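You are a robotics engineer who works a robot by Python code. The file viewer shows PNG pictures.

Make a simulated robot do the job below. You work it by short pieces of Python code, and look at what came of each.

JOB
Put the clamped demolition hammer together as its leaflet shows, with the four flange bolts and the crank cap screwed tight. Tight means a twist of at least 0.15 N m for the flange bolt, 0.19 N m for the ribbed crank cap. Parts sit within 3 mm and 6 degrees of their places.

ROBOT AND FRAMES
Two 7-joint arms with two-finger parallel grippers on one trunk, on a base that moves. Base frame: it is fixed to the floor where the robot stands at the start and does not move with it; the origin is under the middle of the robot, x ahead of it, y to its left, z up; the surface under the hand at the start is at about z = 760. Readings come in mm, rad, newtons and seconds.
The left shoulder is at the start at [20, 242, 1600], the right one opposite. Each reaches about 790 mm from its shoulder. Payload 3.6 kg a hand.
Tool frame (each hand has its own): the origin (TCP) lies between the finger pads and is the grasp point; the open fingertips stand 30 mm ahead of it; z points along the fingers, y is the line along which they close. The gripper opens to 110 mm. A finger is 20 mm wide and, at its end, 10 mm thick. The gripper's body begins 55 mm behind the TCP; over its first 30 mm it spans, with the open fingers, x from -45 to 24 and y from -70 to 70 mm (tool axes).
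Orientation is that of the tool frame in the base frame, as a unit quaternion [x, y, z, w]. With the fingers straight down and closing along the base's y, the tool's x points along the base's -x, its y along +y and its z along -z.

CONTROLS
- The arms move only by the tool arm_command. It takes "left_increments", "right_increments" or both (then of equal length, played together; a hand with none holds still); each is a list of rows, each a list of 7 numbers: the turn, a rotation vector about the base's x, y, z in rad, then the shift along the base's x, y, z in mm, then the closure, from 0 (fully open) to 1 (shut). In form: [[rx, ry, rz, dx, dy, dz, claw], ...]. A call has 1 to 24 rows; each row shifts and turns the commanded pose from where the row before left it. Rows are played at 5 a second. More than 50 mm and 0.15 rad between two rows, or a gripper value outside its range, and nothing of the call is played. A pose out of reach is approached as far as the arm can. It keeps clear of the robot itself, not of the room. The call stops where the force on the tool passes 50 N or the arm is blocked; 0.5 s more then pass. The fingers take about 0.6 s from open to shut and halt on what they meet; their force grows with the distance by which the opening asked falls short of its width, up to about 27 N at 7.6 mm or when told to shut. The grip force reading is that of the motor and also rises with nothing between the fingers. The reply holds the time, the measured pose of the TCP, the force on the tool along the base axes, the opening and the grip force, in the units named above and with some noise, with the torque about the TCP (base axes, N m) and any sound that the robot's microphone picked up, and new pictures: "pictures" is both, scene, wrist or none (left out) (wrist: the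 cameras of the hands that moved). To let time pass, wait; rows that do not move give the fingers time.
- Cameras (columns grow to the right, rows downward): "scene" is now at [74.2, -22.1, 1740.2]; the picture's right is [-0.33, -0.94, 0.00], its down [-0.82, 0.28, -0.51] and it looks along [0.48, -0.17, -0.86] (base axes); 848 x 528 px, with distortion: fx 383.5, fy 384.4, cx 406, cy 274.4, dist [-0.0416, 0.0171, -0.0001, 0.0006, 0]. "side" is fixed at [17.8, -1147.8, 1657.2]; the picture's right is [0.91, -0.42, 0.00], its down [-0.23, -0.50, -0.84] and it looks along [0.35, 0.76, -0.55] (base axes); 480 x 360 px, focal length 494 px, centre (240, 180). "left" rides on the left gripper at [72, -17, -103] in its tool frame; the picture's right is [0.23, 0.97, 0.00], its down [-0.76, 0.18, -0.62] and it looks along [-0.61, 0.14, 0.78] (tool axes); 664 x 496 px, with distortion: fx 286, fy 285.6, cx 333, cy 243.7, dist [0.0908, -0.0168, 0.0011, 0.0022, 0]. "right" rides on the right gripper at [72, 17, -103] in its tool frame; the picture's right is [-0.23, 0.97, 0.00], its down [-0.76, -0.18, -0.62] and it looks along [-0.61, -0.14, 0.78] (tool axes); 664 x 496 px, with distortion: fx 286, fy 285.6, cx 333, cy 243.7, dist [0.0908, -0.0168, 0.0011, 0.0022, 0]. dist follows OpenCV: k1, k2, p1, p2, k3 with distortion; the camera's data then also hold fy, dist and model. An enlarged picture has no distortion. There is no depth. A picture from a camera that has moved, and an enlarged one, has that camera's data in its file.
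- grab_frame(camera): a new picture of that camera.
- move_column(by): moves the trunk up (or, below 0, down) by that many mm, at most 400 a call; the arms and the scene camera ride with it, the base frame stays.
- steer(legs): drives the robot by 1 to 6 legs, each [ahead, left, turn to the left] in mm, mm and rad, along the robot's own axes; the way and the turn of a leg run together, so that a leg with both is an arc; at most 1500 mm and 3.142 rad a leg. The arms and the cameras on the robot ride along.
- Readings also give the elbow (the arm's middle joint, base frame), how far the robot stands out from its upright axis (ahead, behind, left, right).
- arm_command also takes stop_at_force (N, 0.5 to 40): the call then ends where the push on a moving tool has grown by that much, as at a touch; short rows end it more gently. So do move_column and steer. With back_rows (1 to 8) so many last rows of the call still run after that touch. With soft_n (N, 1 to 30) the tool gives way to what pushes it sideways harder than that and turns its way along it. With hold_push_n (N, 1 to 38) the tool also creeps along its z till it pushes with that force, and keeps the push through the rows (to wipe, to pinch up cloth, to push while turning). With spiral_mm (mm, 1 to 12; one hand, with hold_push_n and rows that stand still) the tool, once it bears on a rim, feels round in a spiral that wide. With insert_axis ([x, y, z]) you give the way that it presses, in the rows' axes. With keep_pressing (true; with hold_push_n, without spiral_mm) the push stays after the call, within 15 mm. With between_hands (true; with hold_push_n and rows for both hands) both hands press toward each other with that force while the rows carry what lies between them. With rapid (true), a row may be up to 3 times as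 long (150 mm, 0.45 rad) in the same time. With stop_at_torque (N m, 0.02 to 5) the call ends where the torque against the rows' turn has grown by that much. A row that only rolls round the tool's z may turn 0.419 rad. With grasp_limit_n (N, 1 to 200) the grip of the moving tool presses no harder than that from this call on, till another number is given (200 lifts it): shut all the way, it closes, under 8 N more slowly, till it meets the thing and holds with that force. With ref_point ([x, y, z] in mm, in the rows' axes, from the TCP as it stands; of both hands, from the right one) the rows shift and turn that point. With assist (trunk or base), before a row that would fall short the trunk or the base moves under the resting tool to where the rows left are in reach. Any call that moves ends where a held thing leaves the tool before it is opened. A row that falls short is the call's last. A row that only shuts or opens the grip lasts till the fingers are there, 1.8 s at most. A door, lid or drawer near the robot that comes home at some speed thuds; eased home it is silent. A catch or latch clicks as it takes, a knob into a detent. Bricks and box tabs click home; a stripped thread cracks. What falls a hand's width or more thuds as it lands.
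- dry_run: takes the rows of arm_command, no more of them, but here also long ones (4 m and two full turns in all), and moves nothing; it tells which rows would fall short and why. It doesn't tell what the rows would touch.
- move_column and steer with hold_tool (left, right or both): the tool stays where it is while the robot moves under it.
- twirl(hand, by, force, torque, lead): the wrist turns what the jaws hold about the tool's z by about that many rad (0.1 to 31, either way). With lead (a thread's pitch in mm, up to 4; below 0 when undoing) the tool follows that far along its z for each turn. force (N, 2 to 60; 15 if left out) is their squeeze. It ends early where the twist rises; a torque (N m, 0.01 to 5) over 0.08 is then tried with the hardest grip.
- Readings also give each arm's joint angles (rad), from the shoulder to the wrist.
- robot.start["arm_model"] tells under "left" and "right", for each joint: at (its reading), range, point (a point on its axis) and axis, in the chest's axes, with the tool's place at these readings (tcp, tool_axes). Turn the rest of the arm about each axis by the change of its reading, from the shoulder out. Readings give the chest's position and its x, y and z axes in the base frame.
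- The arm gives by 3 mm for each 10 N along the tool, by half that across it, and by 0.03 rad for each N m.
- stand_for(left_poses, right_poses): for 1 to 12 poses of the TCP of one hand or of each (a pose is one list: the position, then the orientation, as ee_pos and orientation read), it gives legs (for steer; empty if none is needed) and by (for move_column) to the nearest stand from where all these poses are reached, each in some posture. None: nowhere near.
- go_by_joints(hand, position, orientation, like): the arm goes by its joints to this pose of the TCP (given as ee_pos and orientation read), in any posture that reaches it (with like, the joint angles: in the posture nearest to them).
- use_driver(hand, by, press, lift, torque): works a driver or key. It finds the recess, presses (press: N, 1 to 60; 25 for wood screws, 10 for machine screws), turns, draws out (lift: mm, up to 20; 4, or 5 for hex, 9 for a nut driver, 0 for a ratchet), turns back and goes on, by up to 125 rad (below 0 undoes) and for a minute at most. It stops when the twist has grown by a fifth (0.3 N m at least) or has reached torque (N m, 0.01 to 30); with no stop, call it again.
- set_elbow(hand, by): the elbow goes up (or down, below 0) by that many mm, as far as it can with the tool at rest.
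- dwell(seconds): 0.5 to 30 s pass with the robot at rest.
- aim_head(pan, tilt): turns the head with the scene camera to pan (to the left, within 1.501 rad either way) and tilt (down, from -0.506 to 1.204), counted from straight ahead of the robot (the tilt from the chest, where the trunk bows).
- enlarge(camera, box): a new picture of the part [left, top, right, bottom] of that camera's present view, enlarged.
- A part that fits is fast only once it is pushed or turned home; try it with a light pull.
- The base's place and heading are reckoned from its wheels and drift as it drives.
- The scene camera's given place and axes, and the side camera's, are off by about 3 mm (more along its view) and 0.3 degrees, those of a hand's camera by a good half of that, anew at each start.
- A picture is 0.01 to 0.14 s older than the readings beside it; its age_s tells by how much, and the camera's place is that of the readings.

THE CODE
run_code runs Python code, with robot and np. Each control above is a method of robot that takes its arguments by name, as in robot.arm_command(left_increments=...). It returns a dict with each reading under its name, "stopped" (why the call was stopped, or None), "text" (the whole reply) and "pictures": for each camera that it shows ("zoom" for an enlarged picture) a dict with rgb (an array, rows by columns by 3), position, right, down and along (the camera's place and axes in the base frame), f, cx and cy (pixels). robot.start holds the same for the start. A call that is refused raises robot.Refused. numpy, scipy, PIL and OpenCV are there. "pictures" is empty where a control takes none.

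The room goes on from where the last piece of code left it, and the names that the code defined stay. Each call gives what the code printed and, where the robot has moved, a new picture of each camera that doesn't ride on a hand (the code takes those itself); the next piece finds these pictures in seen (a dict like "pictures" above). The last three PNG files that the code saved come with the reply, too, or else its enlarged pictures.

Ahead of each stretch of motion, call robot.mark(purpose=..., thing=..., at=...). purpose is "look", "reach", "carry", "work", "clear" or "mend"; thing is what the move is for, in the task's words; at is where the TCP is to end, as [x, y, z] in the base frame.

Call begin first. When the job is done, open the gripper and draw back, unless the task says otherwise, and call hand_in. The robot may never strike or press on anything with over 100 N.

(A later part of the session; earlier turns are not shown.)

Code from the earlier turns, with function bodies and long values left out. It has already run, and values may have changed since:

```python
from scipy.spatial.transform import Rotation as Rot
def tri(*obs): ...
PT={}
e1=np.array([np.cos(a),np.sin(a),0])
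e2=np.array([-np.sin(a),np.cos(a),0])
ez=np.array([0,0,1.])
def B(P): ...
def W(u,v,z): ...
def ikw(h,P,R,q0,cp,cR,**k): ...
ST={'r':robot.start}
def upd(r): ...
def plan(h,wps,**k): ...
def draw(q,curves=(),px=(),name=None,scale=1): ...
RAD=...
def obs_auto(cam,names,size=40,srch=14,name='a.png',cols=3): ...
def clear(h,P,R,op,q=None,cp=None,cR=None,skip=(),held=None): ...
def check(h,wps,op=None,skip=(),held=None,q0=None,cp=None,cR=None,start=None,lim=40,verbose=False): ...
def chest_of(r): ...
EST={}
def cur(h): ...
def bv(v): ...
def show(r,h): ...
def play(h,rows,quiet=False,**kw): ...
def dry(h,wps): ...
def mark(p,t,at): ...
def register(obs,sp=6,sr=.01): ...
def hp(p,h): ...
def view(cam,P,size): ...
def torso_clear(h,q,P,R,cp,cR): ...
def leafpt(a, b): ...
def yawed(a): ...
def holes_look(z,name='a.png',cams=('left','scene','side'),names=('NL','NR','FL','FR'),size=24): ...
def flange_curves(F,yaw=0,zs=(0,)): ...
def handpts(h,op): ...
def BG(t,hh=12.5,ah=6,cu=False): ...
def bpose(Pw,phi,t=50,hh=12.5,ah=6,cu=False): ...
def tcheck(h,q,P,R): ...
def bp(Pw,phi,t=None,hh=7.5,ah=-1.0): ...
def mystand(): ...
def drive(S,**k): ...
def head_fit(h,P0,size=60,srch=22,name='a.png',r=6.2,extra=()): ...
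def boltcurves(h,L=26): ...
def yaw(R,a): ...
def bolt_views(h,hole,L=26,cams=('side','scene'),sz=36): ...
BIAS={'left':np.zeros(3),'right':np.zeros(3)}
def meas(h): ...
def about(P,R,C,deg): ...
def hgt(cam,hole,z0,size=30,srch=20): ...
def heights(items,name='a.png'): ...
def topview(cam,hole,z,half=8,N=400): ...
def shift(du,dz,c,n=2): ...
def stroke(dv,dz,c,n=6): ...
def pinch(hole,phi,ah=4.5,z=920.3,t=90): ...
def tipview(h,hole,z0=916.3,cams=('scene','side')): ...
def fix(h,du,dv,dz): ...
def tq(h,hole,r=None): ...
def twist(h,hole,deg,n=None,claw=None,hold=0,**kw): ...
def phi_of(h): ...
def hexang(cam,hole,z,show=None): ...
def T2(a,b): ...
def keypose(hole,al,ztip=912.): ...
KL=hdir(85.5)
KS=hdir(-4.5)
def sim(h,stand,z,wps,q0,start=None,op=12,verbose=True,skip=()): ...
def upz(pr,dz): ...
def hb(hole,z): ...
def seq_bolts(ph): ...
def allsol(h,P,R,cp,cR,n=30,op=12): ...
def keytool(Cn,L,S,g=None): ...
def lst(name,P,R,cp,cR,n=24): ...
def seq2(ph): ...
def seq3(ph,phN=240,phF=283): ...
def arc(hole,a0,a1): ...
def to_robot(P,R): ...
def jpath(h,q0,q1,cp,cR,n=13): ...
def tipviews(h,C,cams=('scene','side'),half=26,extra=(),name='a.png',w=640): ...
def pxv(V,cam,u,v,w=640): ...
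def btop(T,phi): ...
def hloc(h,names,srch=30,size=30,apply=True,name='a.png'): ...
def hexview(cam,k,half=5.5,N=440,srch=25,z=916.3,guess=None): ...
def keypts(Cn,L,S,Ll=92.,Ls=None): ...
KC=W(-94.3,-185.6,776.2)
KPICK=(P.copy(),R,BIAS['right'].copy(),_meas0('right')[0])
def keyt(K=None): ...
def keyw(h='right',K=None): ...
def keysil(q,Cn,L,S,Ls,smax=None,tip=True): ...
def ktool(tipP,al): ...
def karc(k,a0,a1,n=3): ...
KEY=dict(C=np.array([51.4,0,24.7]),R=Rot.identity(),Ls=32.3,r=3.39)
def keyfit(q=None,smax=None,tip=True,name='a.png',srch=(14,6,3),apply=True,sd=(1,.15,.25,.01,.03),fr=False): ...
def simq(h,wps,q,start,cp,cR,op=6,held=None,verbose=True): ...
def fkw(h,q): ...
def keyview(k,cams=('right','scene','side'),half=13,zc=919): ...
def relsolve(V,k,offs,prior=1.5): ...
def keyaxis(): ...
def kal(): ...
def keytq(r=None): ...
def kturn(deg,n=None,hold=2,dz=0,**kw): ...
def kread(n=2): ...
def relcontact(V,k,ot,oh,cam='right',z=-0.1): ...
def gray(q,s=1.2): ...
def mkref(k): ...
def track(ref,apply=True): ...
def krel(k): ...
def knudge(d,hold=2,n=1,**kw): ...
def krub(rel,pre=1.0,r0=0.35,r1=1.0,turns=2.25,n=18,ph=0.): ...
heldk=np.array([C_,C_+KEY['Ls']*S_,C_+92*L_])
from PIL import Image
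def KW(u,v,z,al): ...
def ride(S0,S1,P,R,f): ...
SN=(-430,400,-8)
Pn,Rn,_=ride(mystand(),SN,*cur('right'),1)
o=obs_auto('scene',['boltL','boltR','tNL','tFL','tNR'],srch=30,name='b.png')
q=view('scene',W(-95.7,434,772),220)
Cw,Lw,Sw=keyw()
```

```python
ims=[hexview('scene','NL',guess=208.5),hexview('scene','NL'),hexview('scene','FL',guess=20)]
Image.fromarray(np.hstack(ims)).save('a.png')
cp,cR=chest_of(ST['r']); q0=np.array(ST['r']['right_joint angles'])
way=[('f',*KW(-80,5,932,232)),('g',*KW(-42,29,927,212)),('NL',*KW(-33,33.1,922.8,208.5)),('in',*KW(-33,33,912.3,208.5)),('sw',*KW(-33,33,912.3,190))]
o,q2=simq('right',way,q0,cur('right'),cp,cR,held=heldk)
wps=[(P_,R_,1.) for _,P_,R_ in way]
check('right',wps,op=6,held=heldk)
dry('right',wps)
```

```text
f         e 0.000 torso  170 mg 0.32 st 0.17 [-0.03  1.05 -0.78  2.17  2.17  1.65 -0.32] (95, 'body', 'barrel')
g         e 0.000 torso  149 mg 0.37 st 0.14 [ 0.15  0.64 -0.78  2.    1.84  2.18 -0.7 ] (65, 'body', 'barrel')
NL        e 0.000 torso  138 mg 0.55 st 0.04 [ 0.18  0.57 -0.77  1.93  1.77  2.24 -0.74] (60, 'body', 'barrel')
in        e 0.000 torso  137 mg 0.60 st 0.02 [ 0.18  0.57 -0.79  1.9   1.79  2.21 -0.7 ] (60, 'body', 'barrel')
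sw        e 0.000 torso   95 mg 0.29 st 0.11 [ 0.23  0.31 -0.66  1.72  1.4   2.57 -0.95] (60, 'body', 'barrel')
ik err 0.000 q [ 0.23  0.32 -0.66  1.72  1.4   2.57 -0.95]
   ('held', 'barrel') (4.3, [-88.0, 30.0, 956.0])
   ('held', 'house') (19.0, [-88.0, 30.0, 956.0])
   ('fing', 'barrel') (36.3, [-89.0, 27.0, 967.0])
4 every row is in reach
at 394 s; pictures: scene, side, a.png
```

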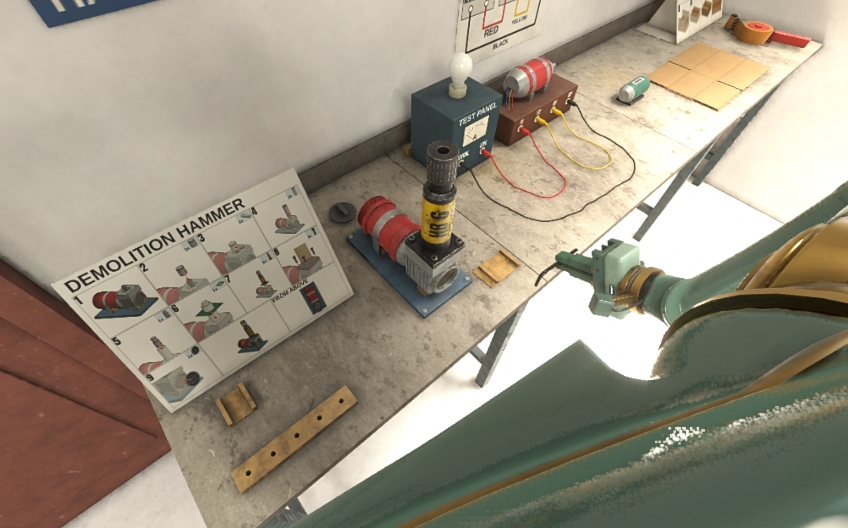

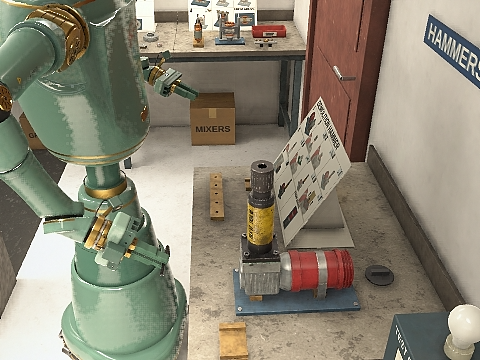

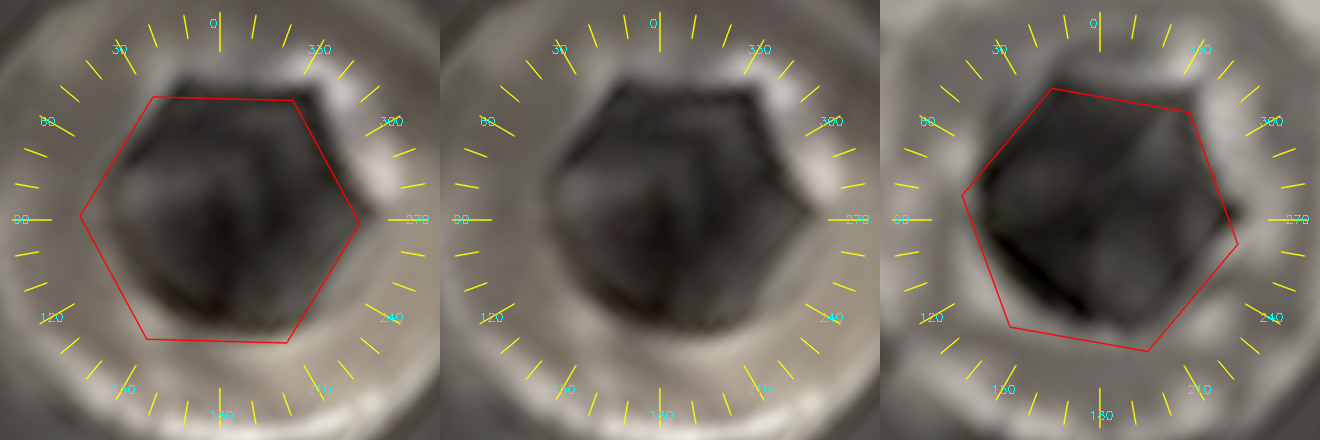

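```python
wps=[(*KW(-80,5,932,232),1.),(*KW(-42,29,927,212),1.),(*KW(-33.3,33.1,923,208),1.,2)]
mark('carry','hex key',wps[-1][0])
r=play('right',plan('right',wps,step=35,rstep=.12)+[[0,0,0,0,0,0,1.]]*2)
krel('NL'); keyfit(name='k.png'); V=keyview('NL')
```

```text
right t 396.7 B [-88.   28.  967.4] z [ 0.383 -0.789 -0.481] x [ 0.896  0.445 -0.016] Fb [-0.2  0.1 -0.2] Tb [ 0.02 -0.02  0.01] open 5.4 grip 26.8 q [ 0.18  0.56 -0.77  1.93  1.76  2.25 -0.75] el [-389.    7. 1071.] 
tip-head L -0.30 N -0.25 z 6.89 S [-0.  0. -1.] al 208.1
key d [-0.19  0.07  0.02] [0.18 0.07] edge 0.43 rms 0.68 tip [ 52.43 -28.32  38.42] L [-0.999 -0.     0.034] S [ 0.016 -0.878  0.478]
tip [-32.8  33.  923.3] alpha 208.1 S [-0.001  0.003 -1.   ]
at 397 s; pictures: scene, side, k.png, a.png
```

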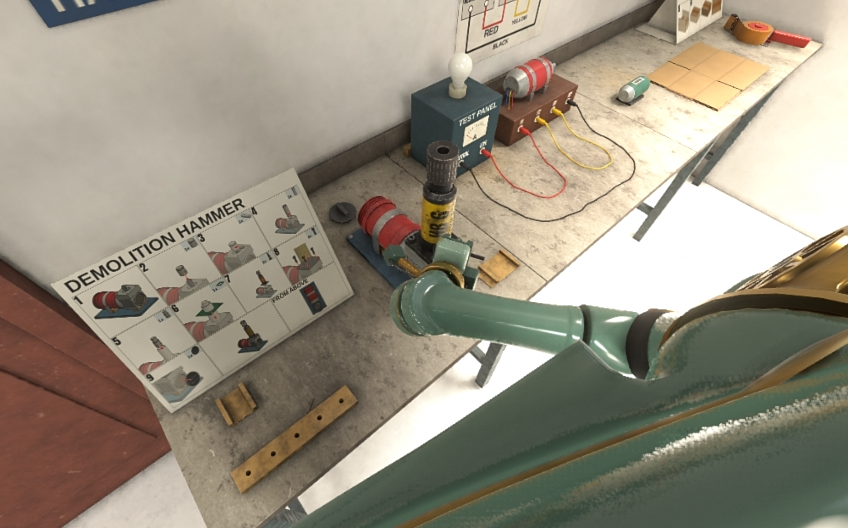

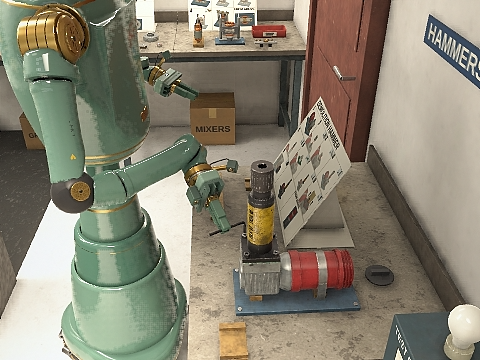

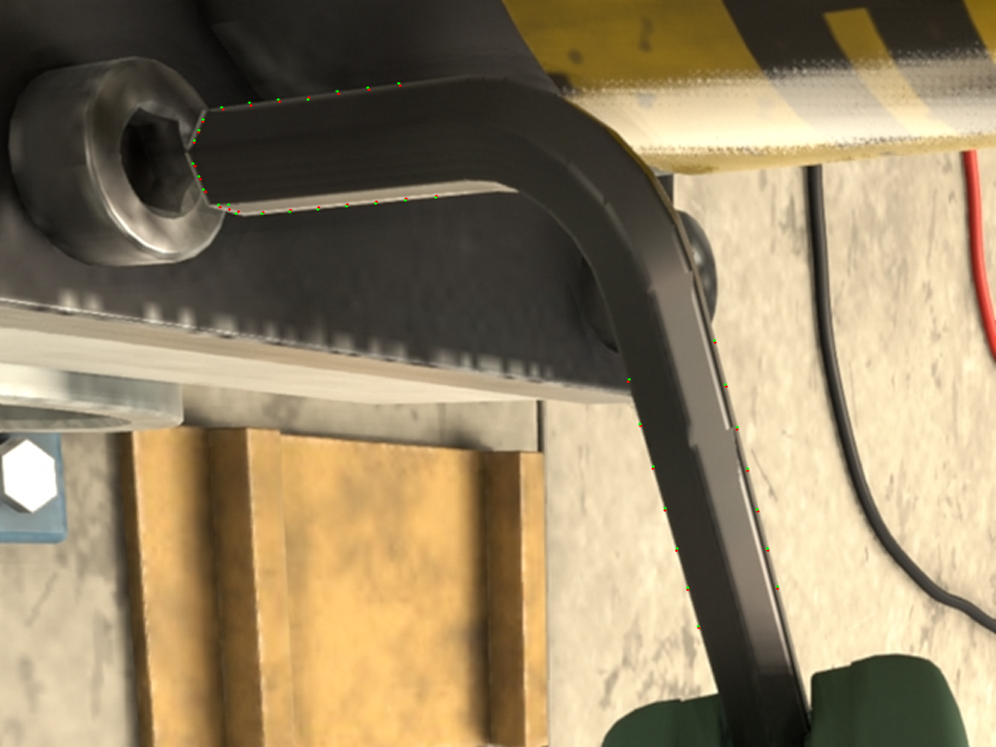

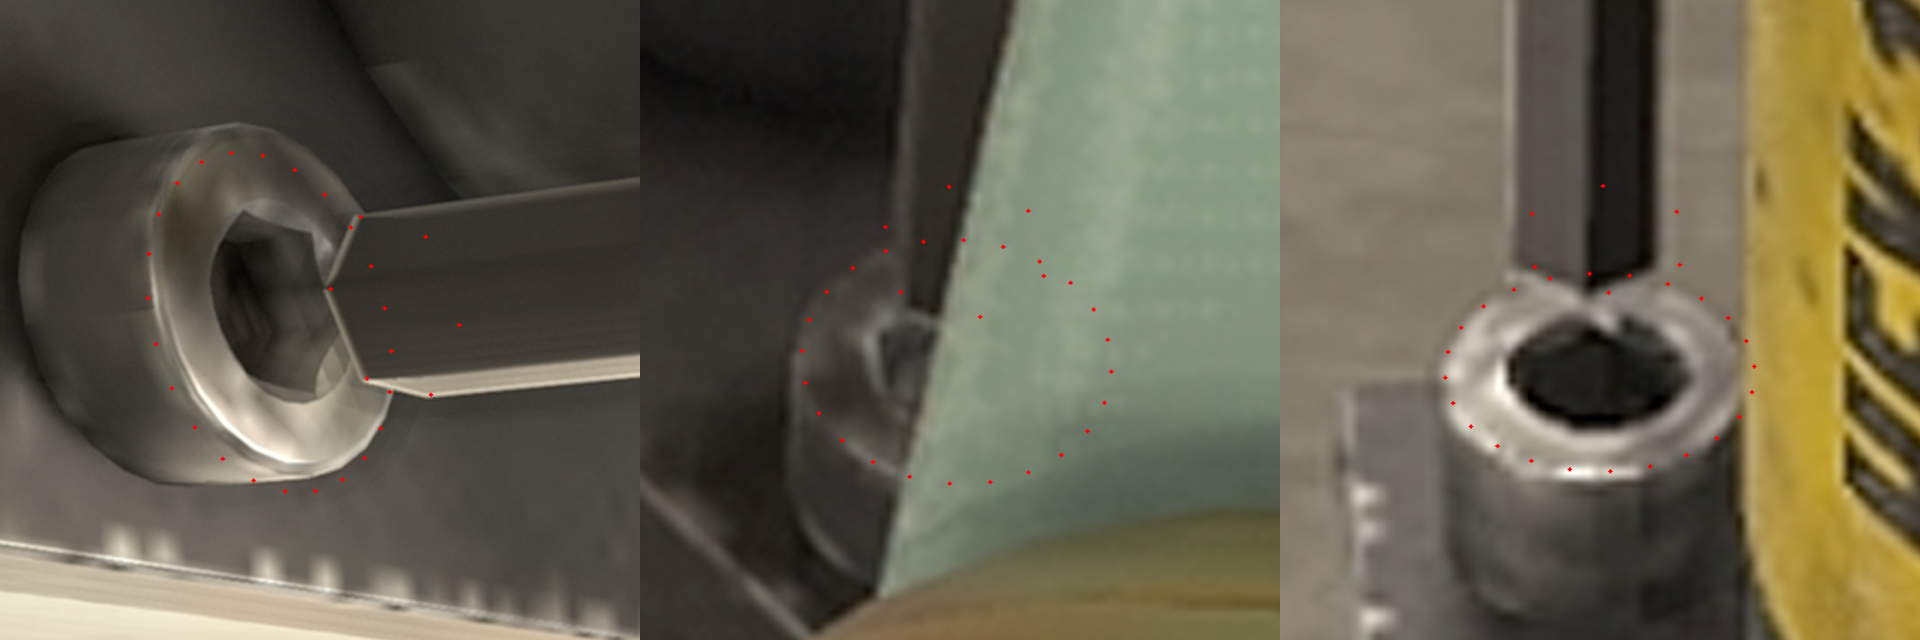

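```python
x,rel=relsolve(V,'NL',{'right':((-3,-1),(4,-21.5)),'side':((-21,1),(-2,1))})
fix('right',*x)
mark('work','flange bolt',cur('right')[0]-10.5*ez)
d=-(rel[0]*e1+rel[1]*e2); dz=rel[2]-1.4
r=play('right',[[0,0,0,*map(float,d-dz*.55*ez),1.],[0,0,0,0,0,float(-dz*.45),1.]]+[[0,0,0,0,0,0,1.]]*3)
krel('NL'); V=keyview('NL',half=10,zc=917)
```

```text
correction [-0.76  0.26 -0.18] res [ 0.  -0.1 -0.1  0. ] sd [0.08 0.12 0.11] tip-head [-0.56  0.16  6.82]
BIAS [-1.264  0.375 -0.317]
right t 397.8 B [-88.4  28.1 961.6] z [ 0.383 -0.788 -0.481] x [ 0.895  0.445 -0.016] Fb [ 0.2  0.1 -0.2] Tb [ 0.02 -0.01 -0.01] open 5.4 grip 27.1 q [ 0.18  0.56 -0.77  1.92  1.78  2.23 -0.72] el [-388.    7. 1073.] 
tip-head L 0.10 N 0.21 z 1.17 S [-0.002  0.004 -1.   ] al 208.1
tip [-33.2  33.2 917.5] alpha 208.1 S [-0.002  0.004 -1.   ]
at 398 s; pictures: scene, side, a.png
```

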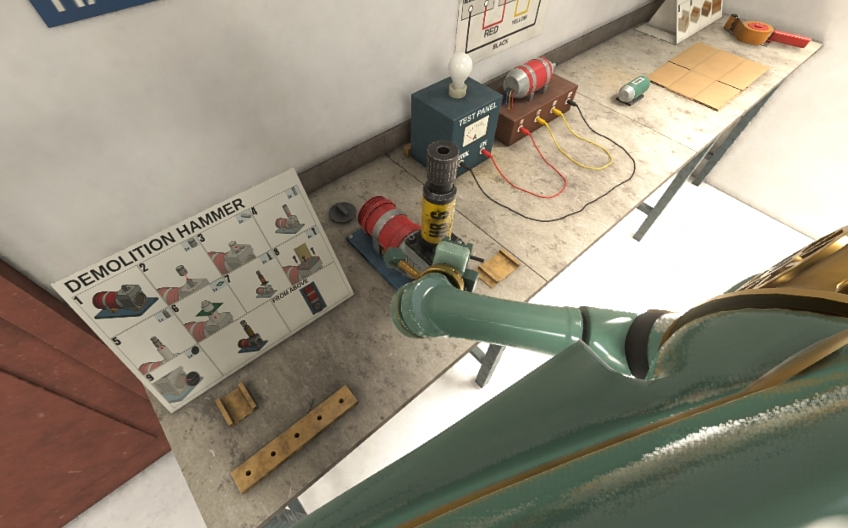

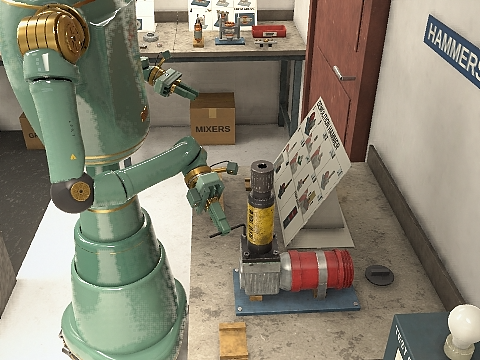

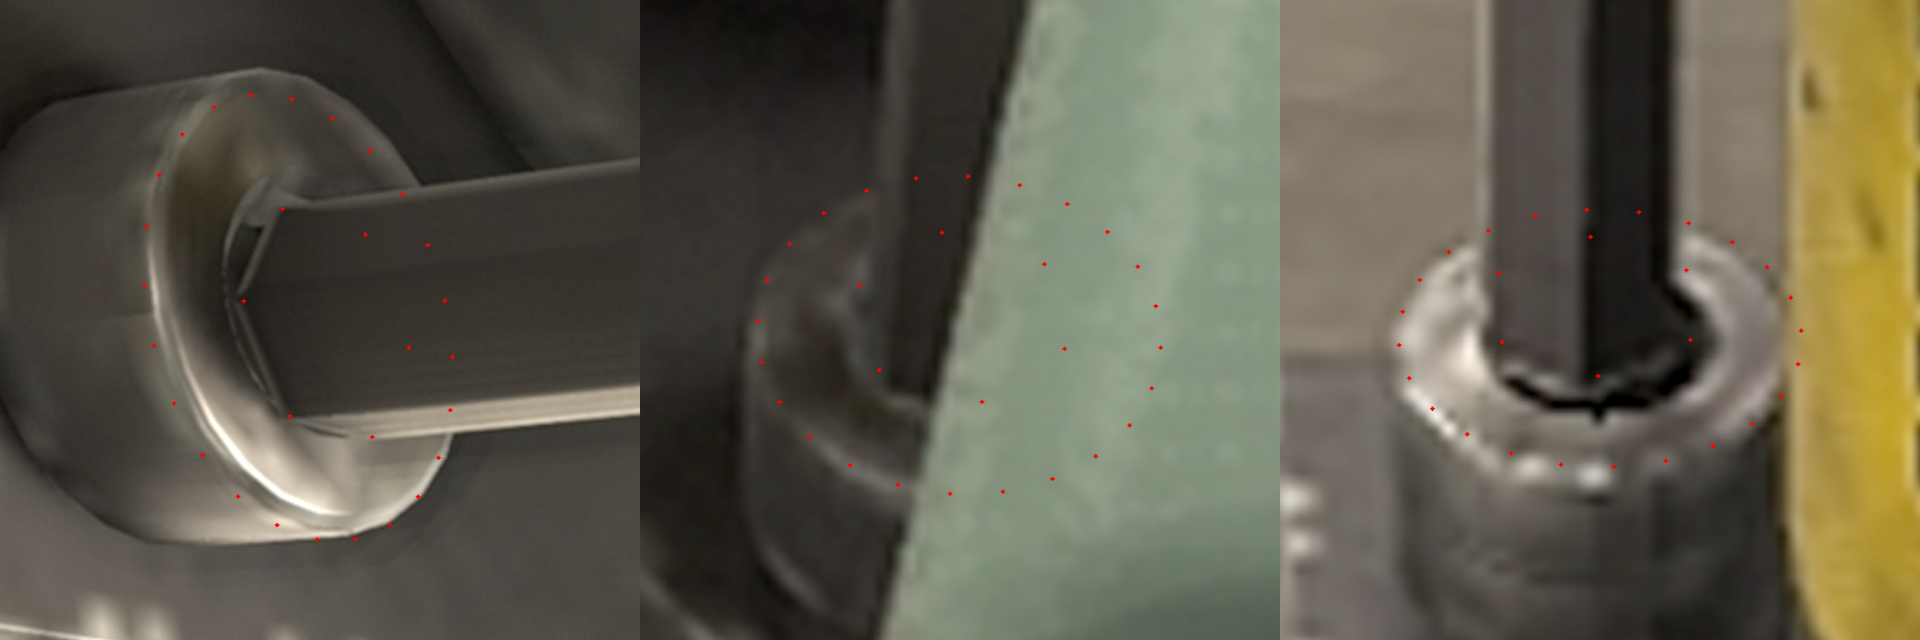

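```python
x,rel=relsolve(V,'NL',{'right':((-3,-1),(6,-17)),'side':((-15,5),(-3,2))})
fix('right',*x)
r=knudge([-rel[0],-rel[1],-0.2],hold=3)
krel('NL'); V=keyview('NL',half=10,zc=917)
```

```text
correction [-0.42  0.16 -0.25] res [ 0.1 -0.5 -0.6  0.1] sd [0.06 0.09 0.09] tip-head [-0.62  0.26  0.95]
BIAS [-1.065  0.203  0.258]
tip-head L 0.03 N -0.03 z 0.81 S [-0.002  0.004 -1.   ] al 208.2
tip [-33.   33.1 917.1] alpha 208.2 S [-0.002  0.004 -1.   ]
at 399 s; pictures: scene, side, a.png
```

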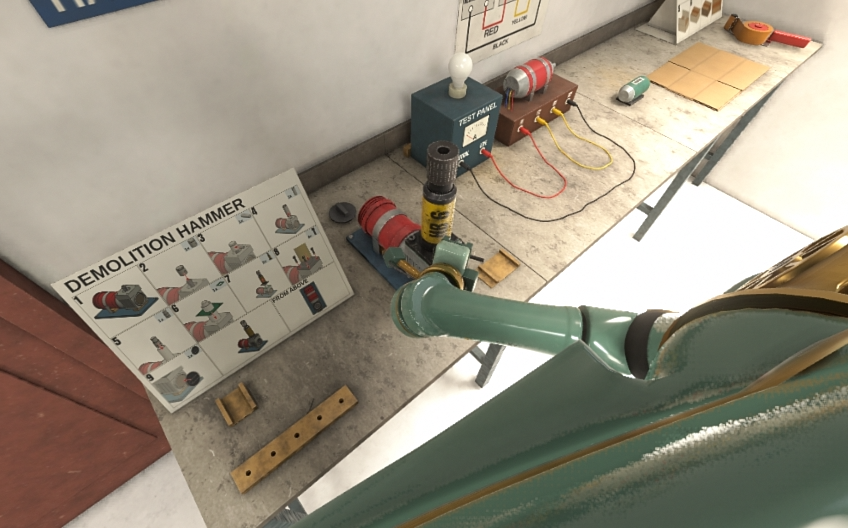

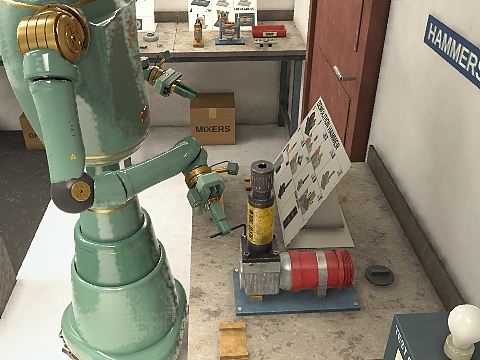

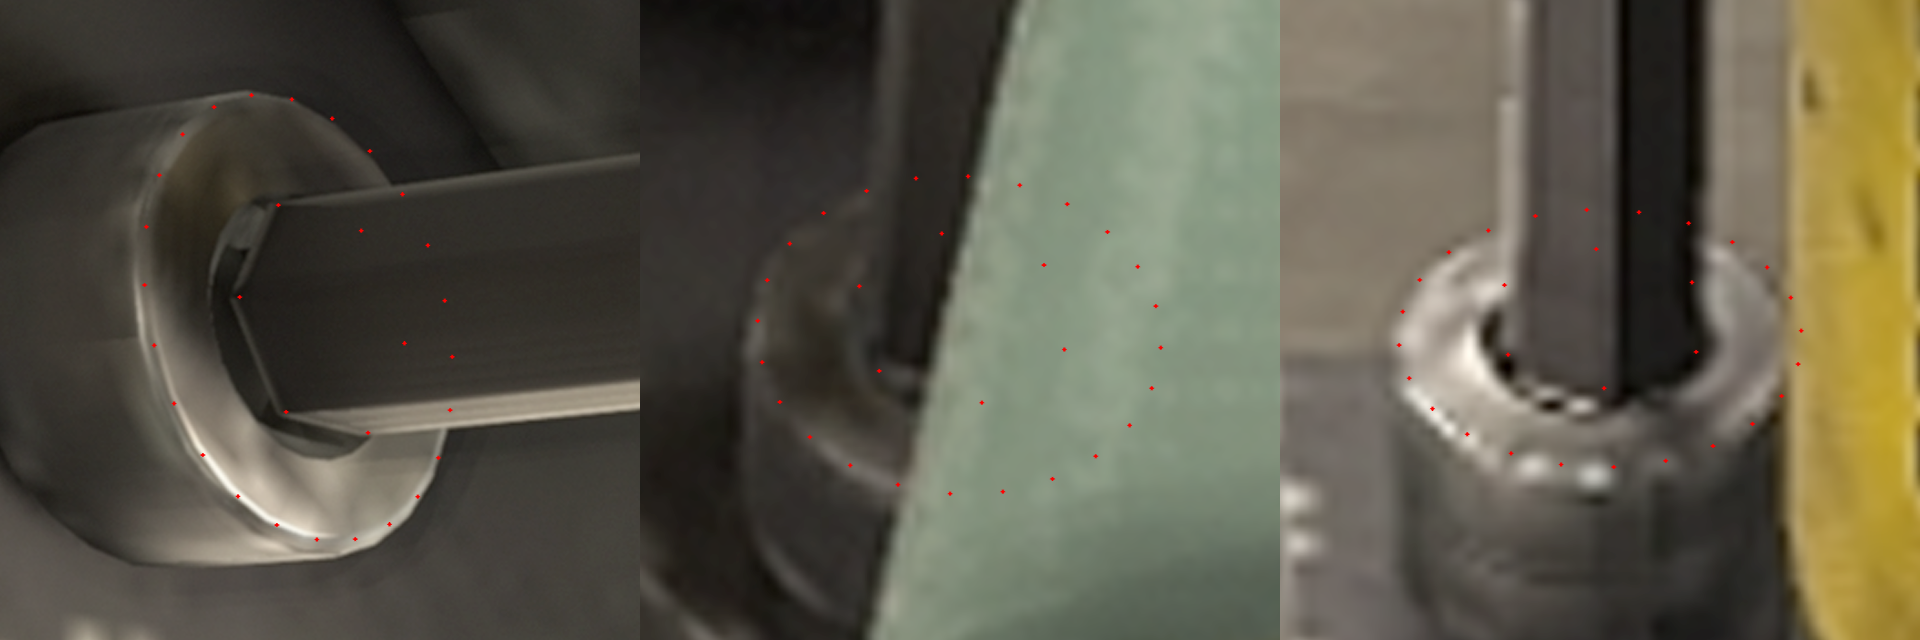

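```python
x,rel=relsolve(V,'NL',{'right':((-3,-1),(-7,6)),'side':((10,9),(-3,2))})
fix('right',*x)
c=-(rel[0]*e1+rel[1]*e2)*0.65
r=play('right',[[0,0,0,*map(float,c-0.3*ez),1.],[0,0,0,0,0,-0.4,1.]]+[[0,0,0,0,0,-0.8,1.]]*5+[[0,0,0,0,0,0,1.]]*2,stop_at_force=2.5)
krel('NL'); V=keyview('NL',half=10,zc=917)
```

```text
correction [ 0.31 -0.28 -0.08] res [ 0.1 -0.7 -0.8  0.2] sd [0.06 0.09 0.09] tip-head [ 0.31 -0.28  0.72]
BIAS [-0.622  0.489 -0.197]
right t 400.7 B [-88.2  27.9 956.4] z [ 0.384 -0.788 -0.481] x [ 0.895  0.446 -0.016] Fb [ 1.  -0.7  1. ] Tb [-0.02 -0.07 -0.09] open 5.4 grip 26.8 q [ 0.18  0.56 -0.78  1.9   1.78  2.21 -0.7 ] el [-390.   11. 1067.] 
tip-head L -0.01 N -0.11 z -3.98 S [-0.001  0.003 -1.   ] al 208.2
tip [-32.9  33.  912.3] alpha 208.2 S [-0.001  0.003 -1.   ]
at 401 s; pictures: scene, side, a.png
```

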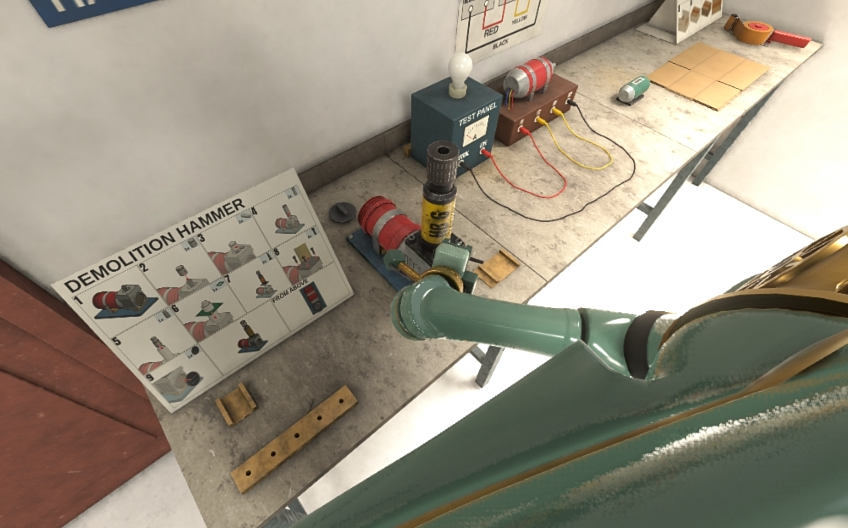

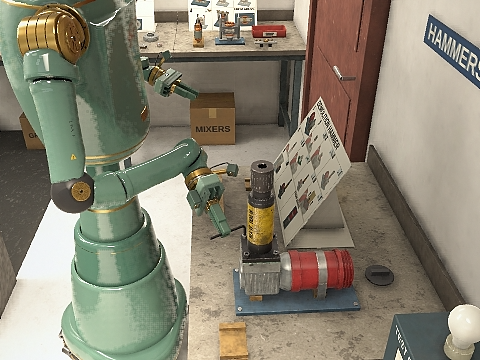

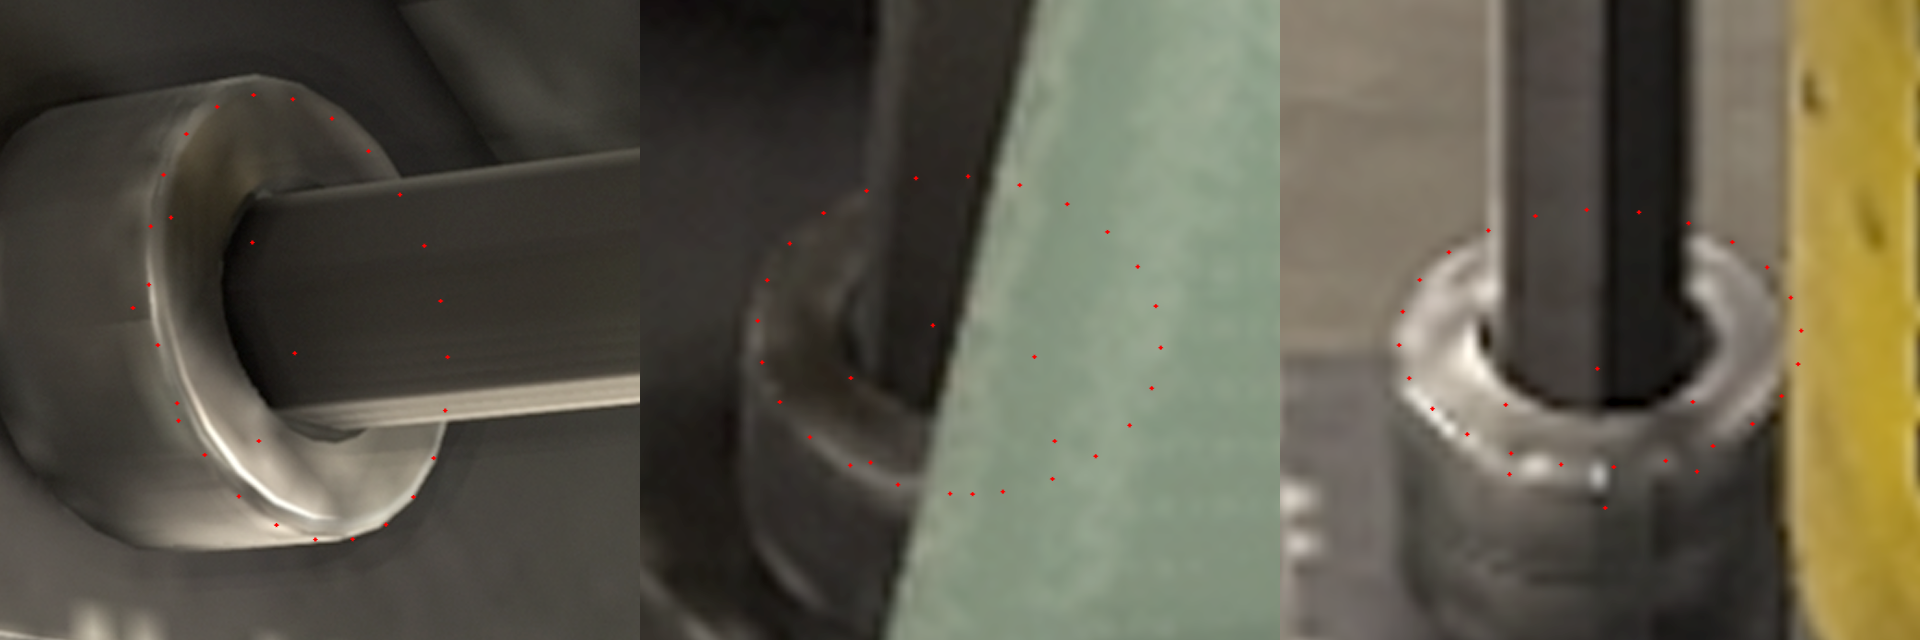

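```python
print(keytq().round(3))
r=kturn(-11,hold=3)
```

```text
[ 0.013  0.006 -0.033]
alpha 197.3 twist 0.217 Txy [-0.04  0.12] F [ 0.6 -1.3  1.6] open 5.4 None
at 402 s; pictures: scene, side
```

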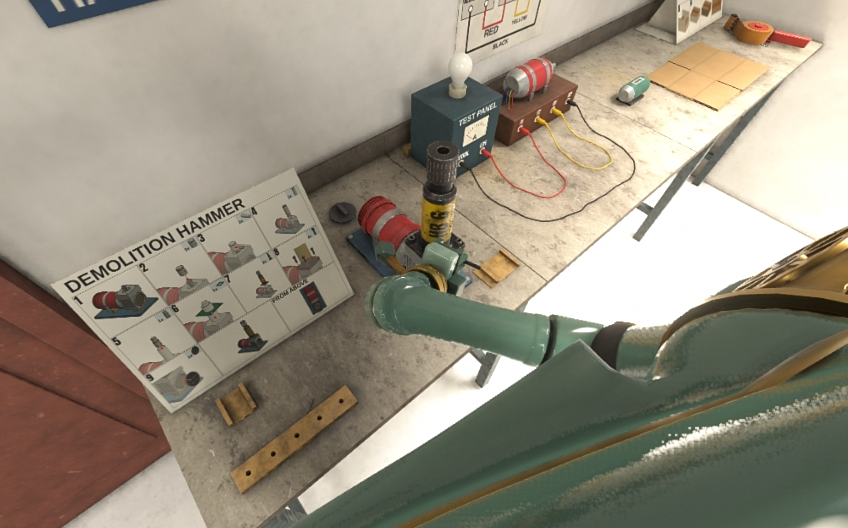

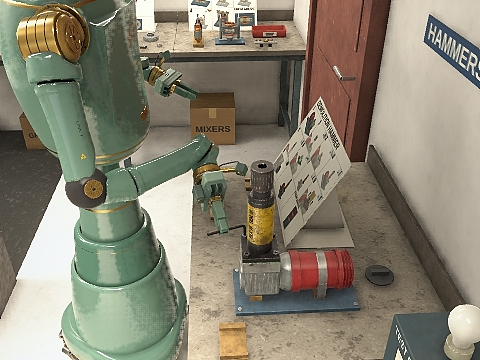

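```python
r=kturn(-2.5,hold=3)
v=kread(2)
```

```text
alpha 194.8 twist 0.305 Txy [0.03 0.17] F [ 1.6 -3.2  2.3] open 5.4 None
twist [0.284 0.296] mean 0.29
at 404 s; pictures: scene, side
```

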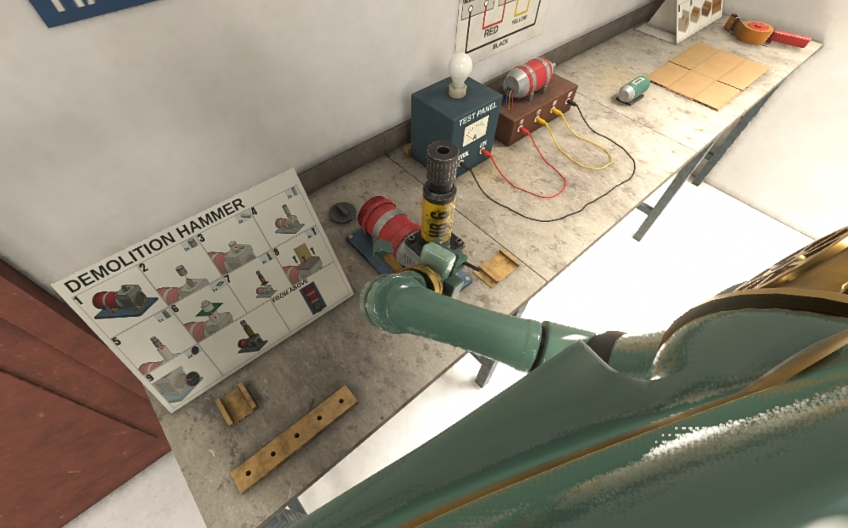

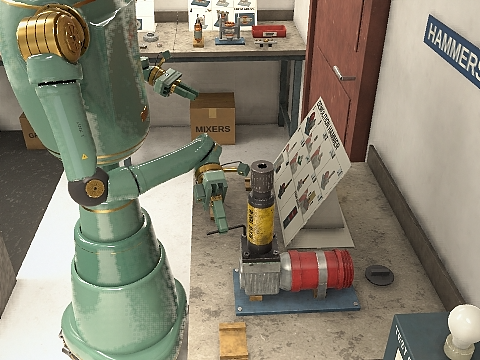

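```python
def kpose(Cn,Lw,Sw):
    C,L,S=keyt(); Mt=np.stack([L,S,np.cross(L,S)],1); Mw=np.stack([Lw,Sw,np.cross(Lw,Sw)],1); R=Rot.from_matrix(Mw@Mt.T); return np.array(Cn)-R.apply(C),R
KRET=kpose(KC,KL,KS); print(B(KRET[0]),bv(KRET[1].as_matrix()[:,2]),bv(KRET[1].as_matrix()[:,0]),B(KPICK[0]),bv(KPICK[1].as_matrix()[:,2]),bv(KPICK[1].as_matrix()[:,0]))
cp,cR=chest_of(ST['r']); q0=np.array(ST['r']['right_joint angles']); print(q0)
for dz in (0,60):
  print('dz',dz)
  for q,tc,cl,mg in sorted(allsol('right',KRET[0]+dz*ez,KRET[1],cp,cR,n=40),key=lambda x:np.abs(x[0]-q0).sum())[:12]: print(q.round(2),round(tc),round(cl),round(mg,2),np.abs(q-q0).sum().round(1))
```

```text
[-102.1 -133.7  797.9] [ 0.479 -0.003 -0.878] [-0.062 -0.998 -0.03 ] [-103.6 -132.5  797.5] [ 0.501 -0.037 -0.865] [-0.081 -0.997 -0.005]
[ 0.202  0.37  -0.684  1.77   1.499  2.463 -0.876]
dz 0
[ 0.29  0.99 -0.89  1.16  1.35 -0.42 -1.52] 198 139 1.13 5.2
[ 0.15  0.9  -0.59  1.16  1.3  -0.56 -1.6 ] 188 139 1.13 5.2
[ 0.15  0.9  -0.59  1.16  1.3  -0.56 -1.6 ] 187 139 1.13 5.2
[ 0.64  1.06 -1.52  1.16  1.36 -0.18 -1.34] 208 139 1.05 5.8
[ 0.8   1.05 -1.77  1.17  1.25 -0.09 -1.16] 213 139 0.79 6.1
[ 0.49 -0.02  1.26  1.16  2.8   1.41 -0.18] 72 138 0.06 6.3
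[ 0.5  -0.03  1.27  1.16  2.8   1.41 -0.18] 72 138 0.07 6.3
[ 0.5  -0.03  1.27  1.17  2.79  1.41 -0.19] 72 138 0.07 6.3
[ 0.51 -0.03  1.28  1.17  2.79  1.41 -0.19] 72 138 0.08 6.3
[ 0.53 -0.03  1.32  1.16  2.76  1.41 -0.22] 73 137 0.1 6.3
[ 0.67 -0.05  1.55  1.16  2.61  1.4  -0.38] 83 134 0.25 6.4
[ 0.75 -0.05  1.7   1.16  2.52  1.38 -0.47] 91 127 0.35 6.5
dz 60
[ 0.15  1.11 -0.68  1.42  1.24 -0.59 -1.31] 207 161 1.09 4.9
[ 0.26  1.16 -0.86  1.42  1.24 -0.51 -1.25] 213 161 1.09 5.0
[ 0.11  1.09 -0.61  1.42  1.24 -0.62 -1.33] 205 161 1.09 5.0
[ 0.33  1.18 -0.96  1.42  1.23 -0.48 -1.22] 216 161 1.09 5.1
[ 0.36  1.19 -1.01  1.42  1.23 -0.46 -1.21] 218 161 1.09 5.2
[ 0.06  1.05 -0.51  1.42  1.24 -0.67 -1.36] 202 161 1.09 5.2
[ 0.39 -0.03  1.05  1.42  2.8   1.65 -0.07] 61 156 0.06 5.6
[ 0.39 -0.03  1.05  1.42  2.8   1.65 -0.07] 61 156 0.07 5.6
[ 0.68 -0.13  1.46  1.42  2.49  1.65 -0.41] 72 132 0.28 5.7
[-0.05  0.84 -0.14  1.42  1.2  -0.91 -1.49] 181 161 1.09 5.9
[ 0.8   1.23 -1.62  1.42  1.12 -0.28 -1.  ] 231 161 0.95 6.0
[-0.06  0.78 -0.06  1.42  1.19 -0.97 -1.52] 173 161 1.09 6.0
at 404 s; pictures: none, as the robot has not moved
```

```python
C,L,S=keyt()
st=[('up',*KW(-33,33,923,199)),('out',*KW(-62,30,936,207))]
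o,qa=simq('right',st,q0,cur('right'),cp,cR,held=heldk)
Ph=KRET[0]+45*ez-10*e1
for like in ([0.15,1.11,-0.68,1.42,1.24,-0.59,-1.31],[0.33,1.18,-0.96,1.42,1.23,-0.48,-1.22]):
    qb,e=ikw('right',Ph,KRET[1],np.array(like),cp,cR); print(qb.round(2),e,jpath('right',qa,qb,cp,cR))
    for f in np.linspace(0,1,13):
        q=qa+f*(qb-qa); P_,R_=fkw('right',q); cl=clear('right',P_,R_,6,q,cp,cR,held=heldk)[0]
        print('  %.2f'%f,B(P_).round(),'z',bv(R_.as_matrix()[:,2]).round(2),'x',bv(R_.as_matrix()[:,0]).round(2),round(cl[0]),cl[1:],round(torso_clear('right',q,P_,R_,cp,cR)))
Rrel=KRET[1]*st[-1][2].inv(); print(np.degrees(Rrel.magnitude()),bv(Rrel.as_rotvec()))
```

```text
up        e 0.001 torso  108 mg 0.42 st 0.04 [ 0.19  0.42 -0.7   1.85  1.55  2.42 -0.89] (61, 'body', 'barrel')
out       e 0.000 torso  125 mg 0.47 st 0.10 [ 0.1   0.59 -0.73  2.04  1.66  2.34 -0.84] (72, 'body', 'barrel')
[ 0.13  1.09 -0.68  1.39  1.23 -0.54 -1.34] 3.0715086530227855e-05 (np.float64(134.95424025439948), np.float64(0.0), np.float64(135.03479479681167))
  0.00 [-117.   26.  980.] z [ 0.37 -0.8  -0.48] x [ 0.9   0.43 -0.02] 34 ('held', 'barrel') 135
  0.08 [ -90.    2. 1005.] z [ 0.49 -0.83 -0.27] x [ 0.82  0.55 -0.18] 7 ('held', 'barrel') 146
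  0.17 [ -64.  -11. 1027.] z [ 0.62 -0.78 -0.08] x [ 0.71  0.6  -0.38] -16 ('held', 'barrel') 153
  0.25 [ -40.  -13. 1044.] z [ 0.73 -0.68  0.07] x [ 0.58  0.57 -0.59] -22 ('held', 'barrel') 159
  0.33 [ -19.   -8. 1051.] z [ 0.84 -0.52  0.16] x [ 0.43  0.46 -0.78] -23 ('fing', 'barrel') 166
  0.42 [  -3.    0. 1046.] z [ 0.92 -0.34  0.18] x [ 0.28  0.27 -0.92] -25 ('fing', 'barrel') 172
  0.50 [   7.    8. 1030.] z [ 0.98 -0.16  0.13] x [ 0.14  0.04 -0.99] -26 ('fing', 'barrel') 178
  0.58 [   9.   11. 1003.] z [ 1.   -0.01  0.01] x [ 0.01 -0.21 -0.98] -28 ('fing', 'barrel') 183
  0.67 [  3.   5. 969.] z [ 0.98  0.11 -0.15] x [-0.09 -0.46 -0.88] -28 ('fing', 'barrel') 189
  0.75 [-12. -12. 931.] z [ 0.92  0.17 -0.35] x [-0.15 -0.68 -0.72] -28 ('fing', 'barrel') 193
  0.83 [-37. -42. 894.] z [ 0.81  0.17 -0.56] x [-0.16 -0.85 -0.5 ] -20 ('fing', 'house') 198
  0.92 [-70. -83. 863.] z [ 0.66  0.11 -0.74] x [-0.14 -0.96 -0.26] 5 ('held', 'house') 202
  1.00 [-112. -134.  843.] z [ 0.48 -0.   -0.88] x [-0.06 -1.   -0.03] 31 ('fing', 'key') 206
[ 0.3   1.16 -0.97  1.39  1.22 -0.43 -1.25] 4.0909338490453634e-05 (np.float64(135.5891291522569), np.float64(0.0), np.float64(135.03479479681167))
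  0.00 [-117.   26.  980.] z [ 0.37 -0.8  -0.48] x [ 0.9   0.43 -0.02] 34 ('held', 'barrel') 135
  0.08 [ -88.    5. 1005.] z [ 0.5  -0.82 -0.27] x [ 0.81  0.56 -0.17] 6 ('held', 'barrel') 147
  0.17 [ -61.   -4. 1028.] z [ 0.63 -0.77 -0.08] x [ 0.7   0.61 -0.37] -18 ('held', 'barrel') 155
  0.25 [ -36.   -2. 1044.] z [ 0.75 -0.65  0.07] x [ 0.57  0.59 -0.57] -15 ('fing', 'barrel') 163
  0.33 [ -15.    6. 1050.] z [ 0.86 -0.49  0.16] x [ 0.42  0.49 -0.76] -24 ('fing', 'barrel') 170
  0.42 [   0.   17. 1046.] z [ 0.94 -0.3   0.18] x [ 0.28  0.31 -0.91] -25 ('fing', 'barrel') 177
  0.50 [   9.   27. 1029.] z [ 0.98 -0.11  0.13] x [ 0.14  0.08 -0.99] -20 ('fing', 'barrel') 183
  0.58 [  10.   30. 1001.] z [1.   0.05 0.01] x [ 0.02 -0.18 -0.98] -19 ('fing', 'barrel') 189
  0.67 [  3.  23. 966.] z [ 0.97  0.17 -0.16] x [-0.07 -0.44 -0.9 ] -27 ('fing', 'barrel') 195
  0.75 [-13.   3. 928.] z [ 0.91  0.22 -0.36] x [-0.13 -0.66 -0.74] -28 ('fing', 'barrel') 200
  0.83 [-38. -30. 891.] z [ 0.8   0.21 -0.56] x [-0.15 -0.84 -0.52] -23 ('fing', 'house') 204
  0.92 [-71. -77. 861.] z [ 0.66  0.13 -0.74] x [-0.12 -0.95 -0.28] 0 ('held', 'house') 208
  1.00 [-112. -134.  843.] z [ 0.48 -0.   -0.88] x [-0.06 -1.   -0.03] 31 ('fing', 'key') 213
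139.57445598082282 [ 1.526 -1.02  -1.602]
at 404 s; pictures: none, as the robot has not moved
```

```python
def slerp(Ra,Rb,f): return Rot.from_rotvec(f*(Rb*Ra.inv()).as_rotvec())*Ra
Pa,Ra=st[-1][1:]; Rb=KRET[1]
pts=[Pa,W(-150,-10,975),W(-158,-55,945),W(-148,-105,895),Ph]
fr=[0,.25,.52,.8,1]
ww=[]
for i in range(4):
    for g in (.5,1): ww.append(('%d'%i,pts[i]+g*(pts[i+1]-pts[i]),slerp(Ra,Rb,fr[i]+g*(fr[i+1]-fr[i]))))
ww.append(('put',*KRET))
o,qe=simq('right',ww,qa,(Pa,Ra),cp,cR,held=heldk)
wps=[(P_,R_,1.) for _,P_,R_ in st+ww]
check('right',wps,op=6,held=heldk,lim=60); dry('right',wps)
```

```text
0         e 0.000 torso  138 mg 0.42 st 0.05 [ 0.06  0.62 -0.62  2.1   1.79  2.4  -0.64] (82, 'cam', 'barrel')
0         e 0.000 torso  146 mg 0.36 st 0.06 [-0.01  0.65 -0.47  2.15  1.99  2.37 -0.39] (67, 'cam', 'barrel')
1         e 0.000 torso  143 mg 0.37 st 0.08 [-0.1   0.61 -0.24  2.12  2.26  2.19 -0.12] (62, 'cam', 'barrel')
1         e 0.000 torso  128 mg 0.36 st 0.06 [-0.16  0.5   0.01  2.08  2.51  2.01  0.05] (71, 'cam', 'barrel')
2         e 0.000 torso  105 mg 0.13 st 0.06 [-0.15  0.36  0.24  1.95  2.73  1.83  0.16] (72, 'body', 'barrel')
2         e 0.000 torso   60 mg 0.06 st 0.10 [-0.    0.11  0.58  1.79  2.8   1.76  0.02] (81, 'body', 'barrel')
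3         e 0.000 torso   47 mg 0.06 st 0.09 [ 0.2  -0.01  0.84  1.6   2.8   1.7  -0.07] (71, 'body', 'barrel')
3         e 0.000 torso   49 mg 0.06 st 0.09 [ 0.4  -0.04  1.11  1.39  2.8   1.62 -0.12] (72, 'body', 'barrel')
put       e 0.000 torso   62 mg 0.06 st 0.08 [ 0.49 -0.02  1.26  1.16  2.8   1.41 -0.18] (57, 'body', 'table')
ik err 0.000 q [ 0.49 -0.02  1.26  1.16  2.8   1.41 -0.18]
   ('fing', 'key') (-10.1, [-102.0, -134.0, 798.0])
   ('held', 'key') (-4.4, [-102.0, -134.0, 798.0])
   ('fing', 'table') (5.6, [-102.0, -134.0, 798.0])
   ('held', 'table') (16.1, [-102.0, -134.0, 798.0])
   ('held', 'barrel') (16.7, [-92.0, 36.0, 969.0])
   ('held', 'plate') (31.1, [-102.0, -134.0, 798.0])
   ('held', 'house') (31.4, [-92.0, 36.0, 969.0])
   ('fing', 'barrel') (44.1, [-92.0, 36.0, 969.0])
8 every row is in reach
at 404 s; pictures: scene, side
```

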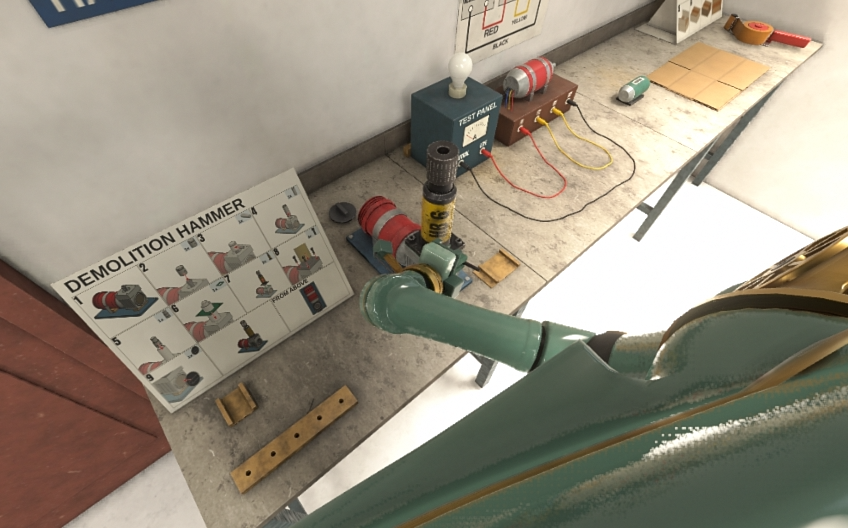

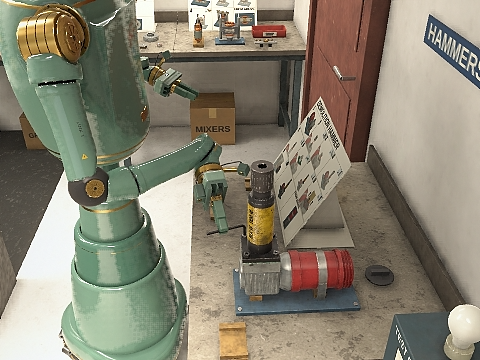

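```python
q=hp(robot.grab_frame(camera='right')['pictures']['right'],'right') if False else None
Pl,Rl=cur('left'); Pr,Rr=cur('right')
def bodybox(P,R,x0=-24,x1=24,y=70,z0=-55,z1=-85): return np.array([P+R.apply([x,s*y,z]) for x in(x0,x1) for s in(-1,1) for z in(z0,z1)])
a=view('side',Pr+Rr.apply([0,0,-60]),200); draw(a,[bodybox(Pr,Rr)],name='a.png')
a=view('side',Pl+Rl.apply([0,0,-60]),200); draw(a,[bodybox(Pl,Rl)],name='b.png')
a=view('scene',Pr+Rr.apply([0,0,-60]),200); draw(a,[bodybox(Pr,Rr)],name='c.png')
```

```text
at 404 s; pictures: a.png, b.png, c.png
```

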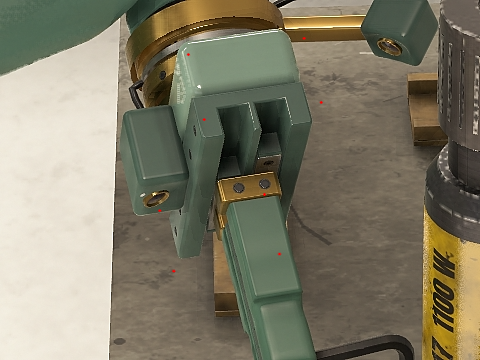

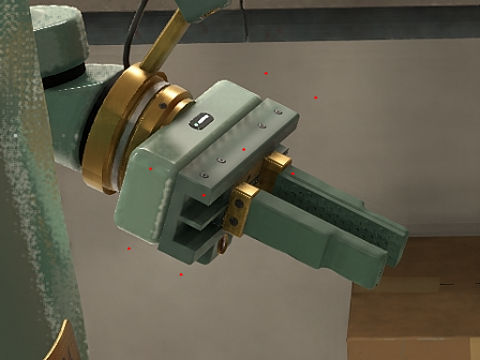

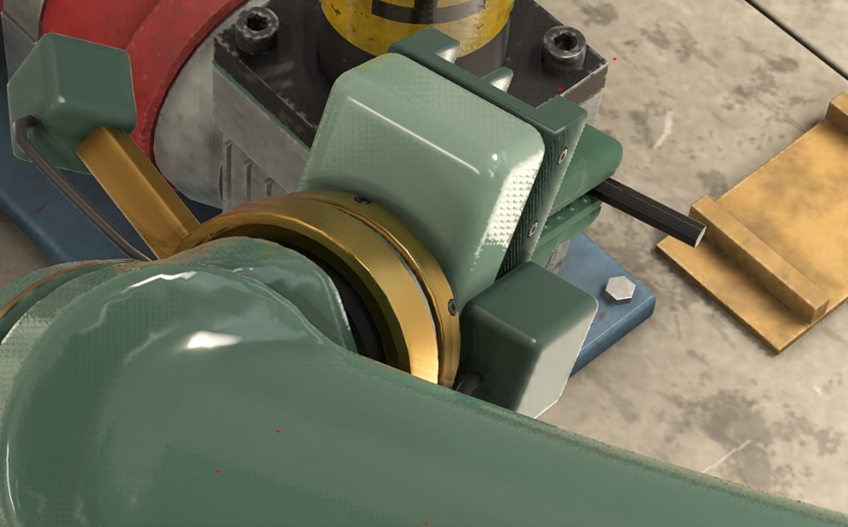

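```python
qa_=view('side',Pr+Rr.apply([0,0,-60]),200); qc_=view('scene',Pr+Rr.apply([0,0,-60]),200)
for a,b in [((203,137),(587,112)),((311,122),(433,28)),((190,97),(545,122))]:
    X,res=tri((qa_,*a),(qc_,*b)); print(Rr.inv().apply(X-Pr).round(1),res)
# cap from the scene and side cameras
CAP=W(312,32,772)
q1=view('scene',CAP,110); q2=view('side',CAP,110)
draw(q1,name='a.png',scale=1.2); draw(q2,name='b.png',scale=2)
print(q1['rgb'].shape,q2['rgb'].shape)
```

```text
[-22.8  54.7 -54.9] [0.1, 0.1]
[ 21.7  54.8 -54.3] [0.2, 0.2]
[-22.3  55.7 -73.8] [2.1, 2.1]
(527, 848, 3) (360, 480, 3)
at 404 s; pictures: a.png, b.png
```

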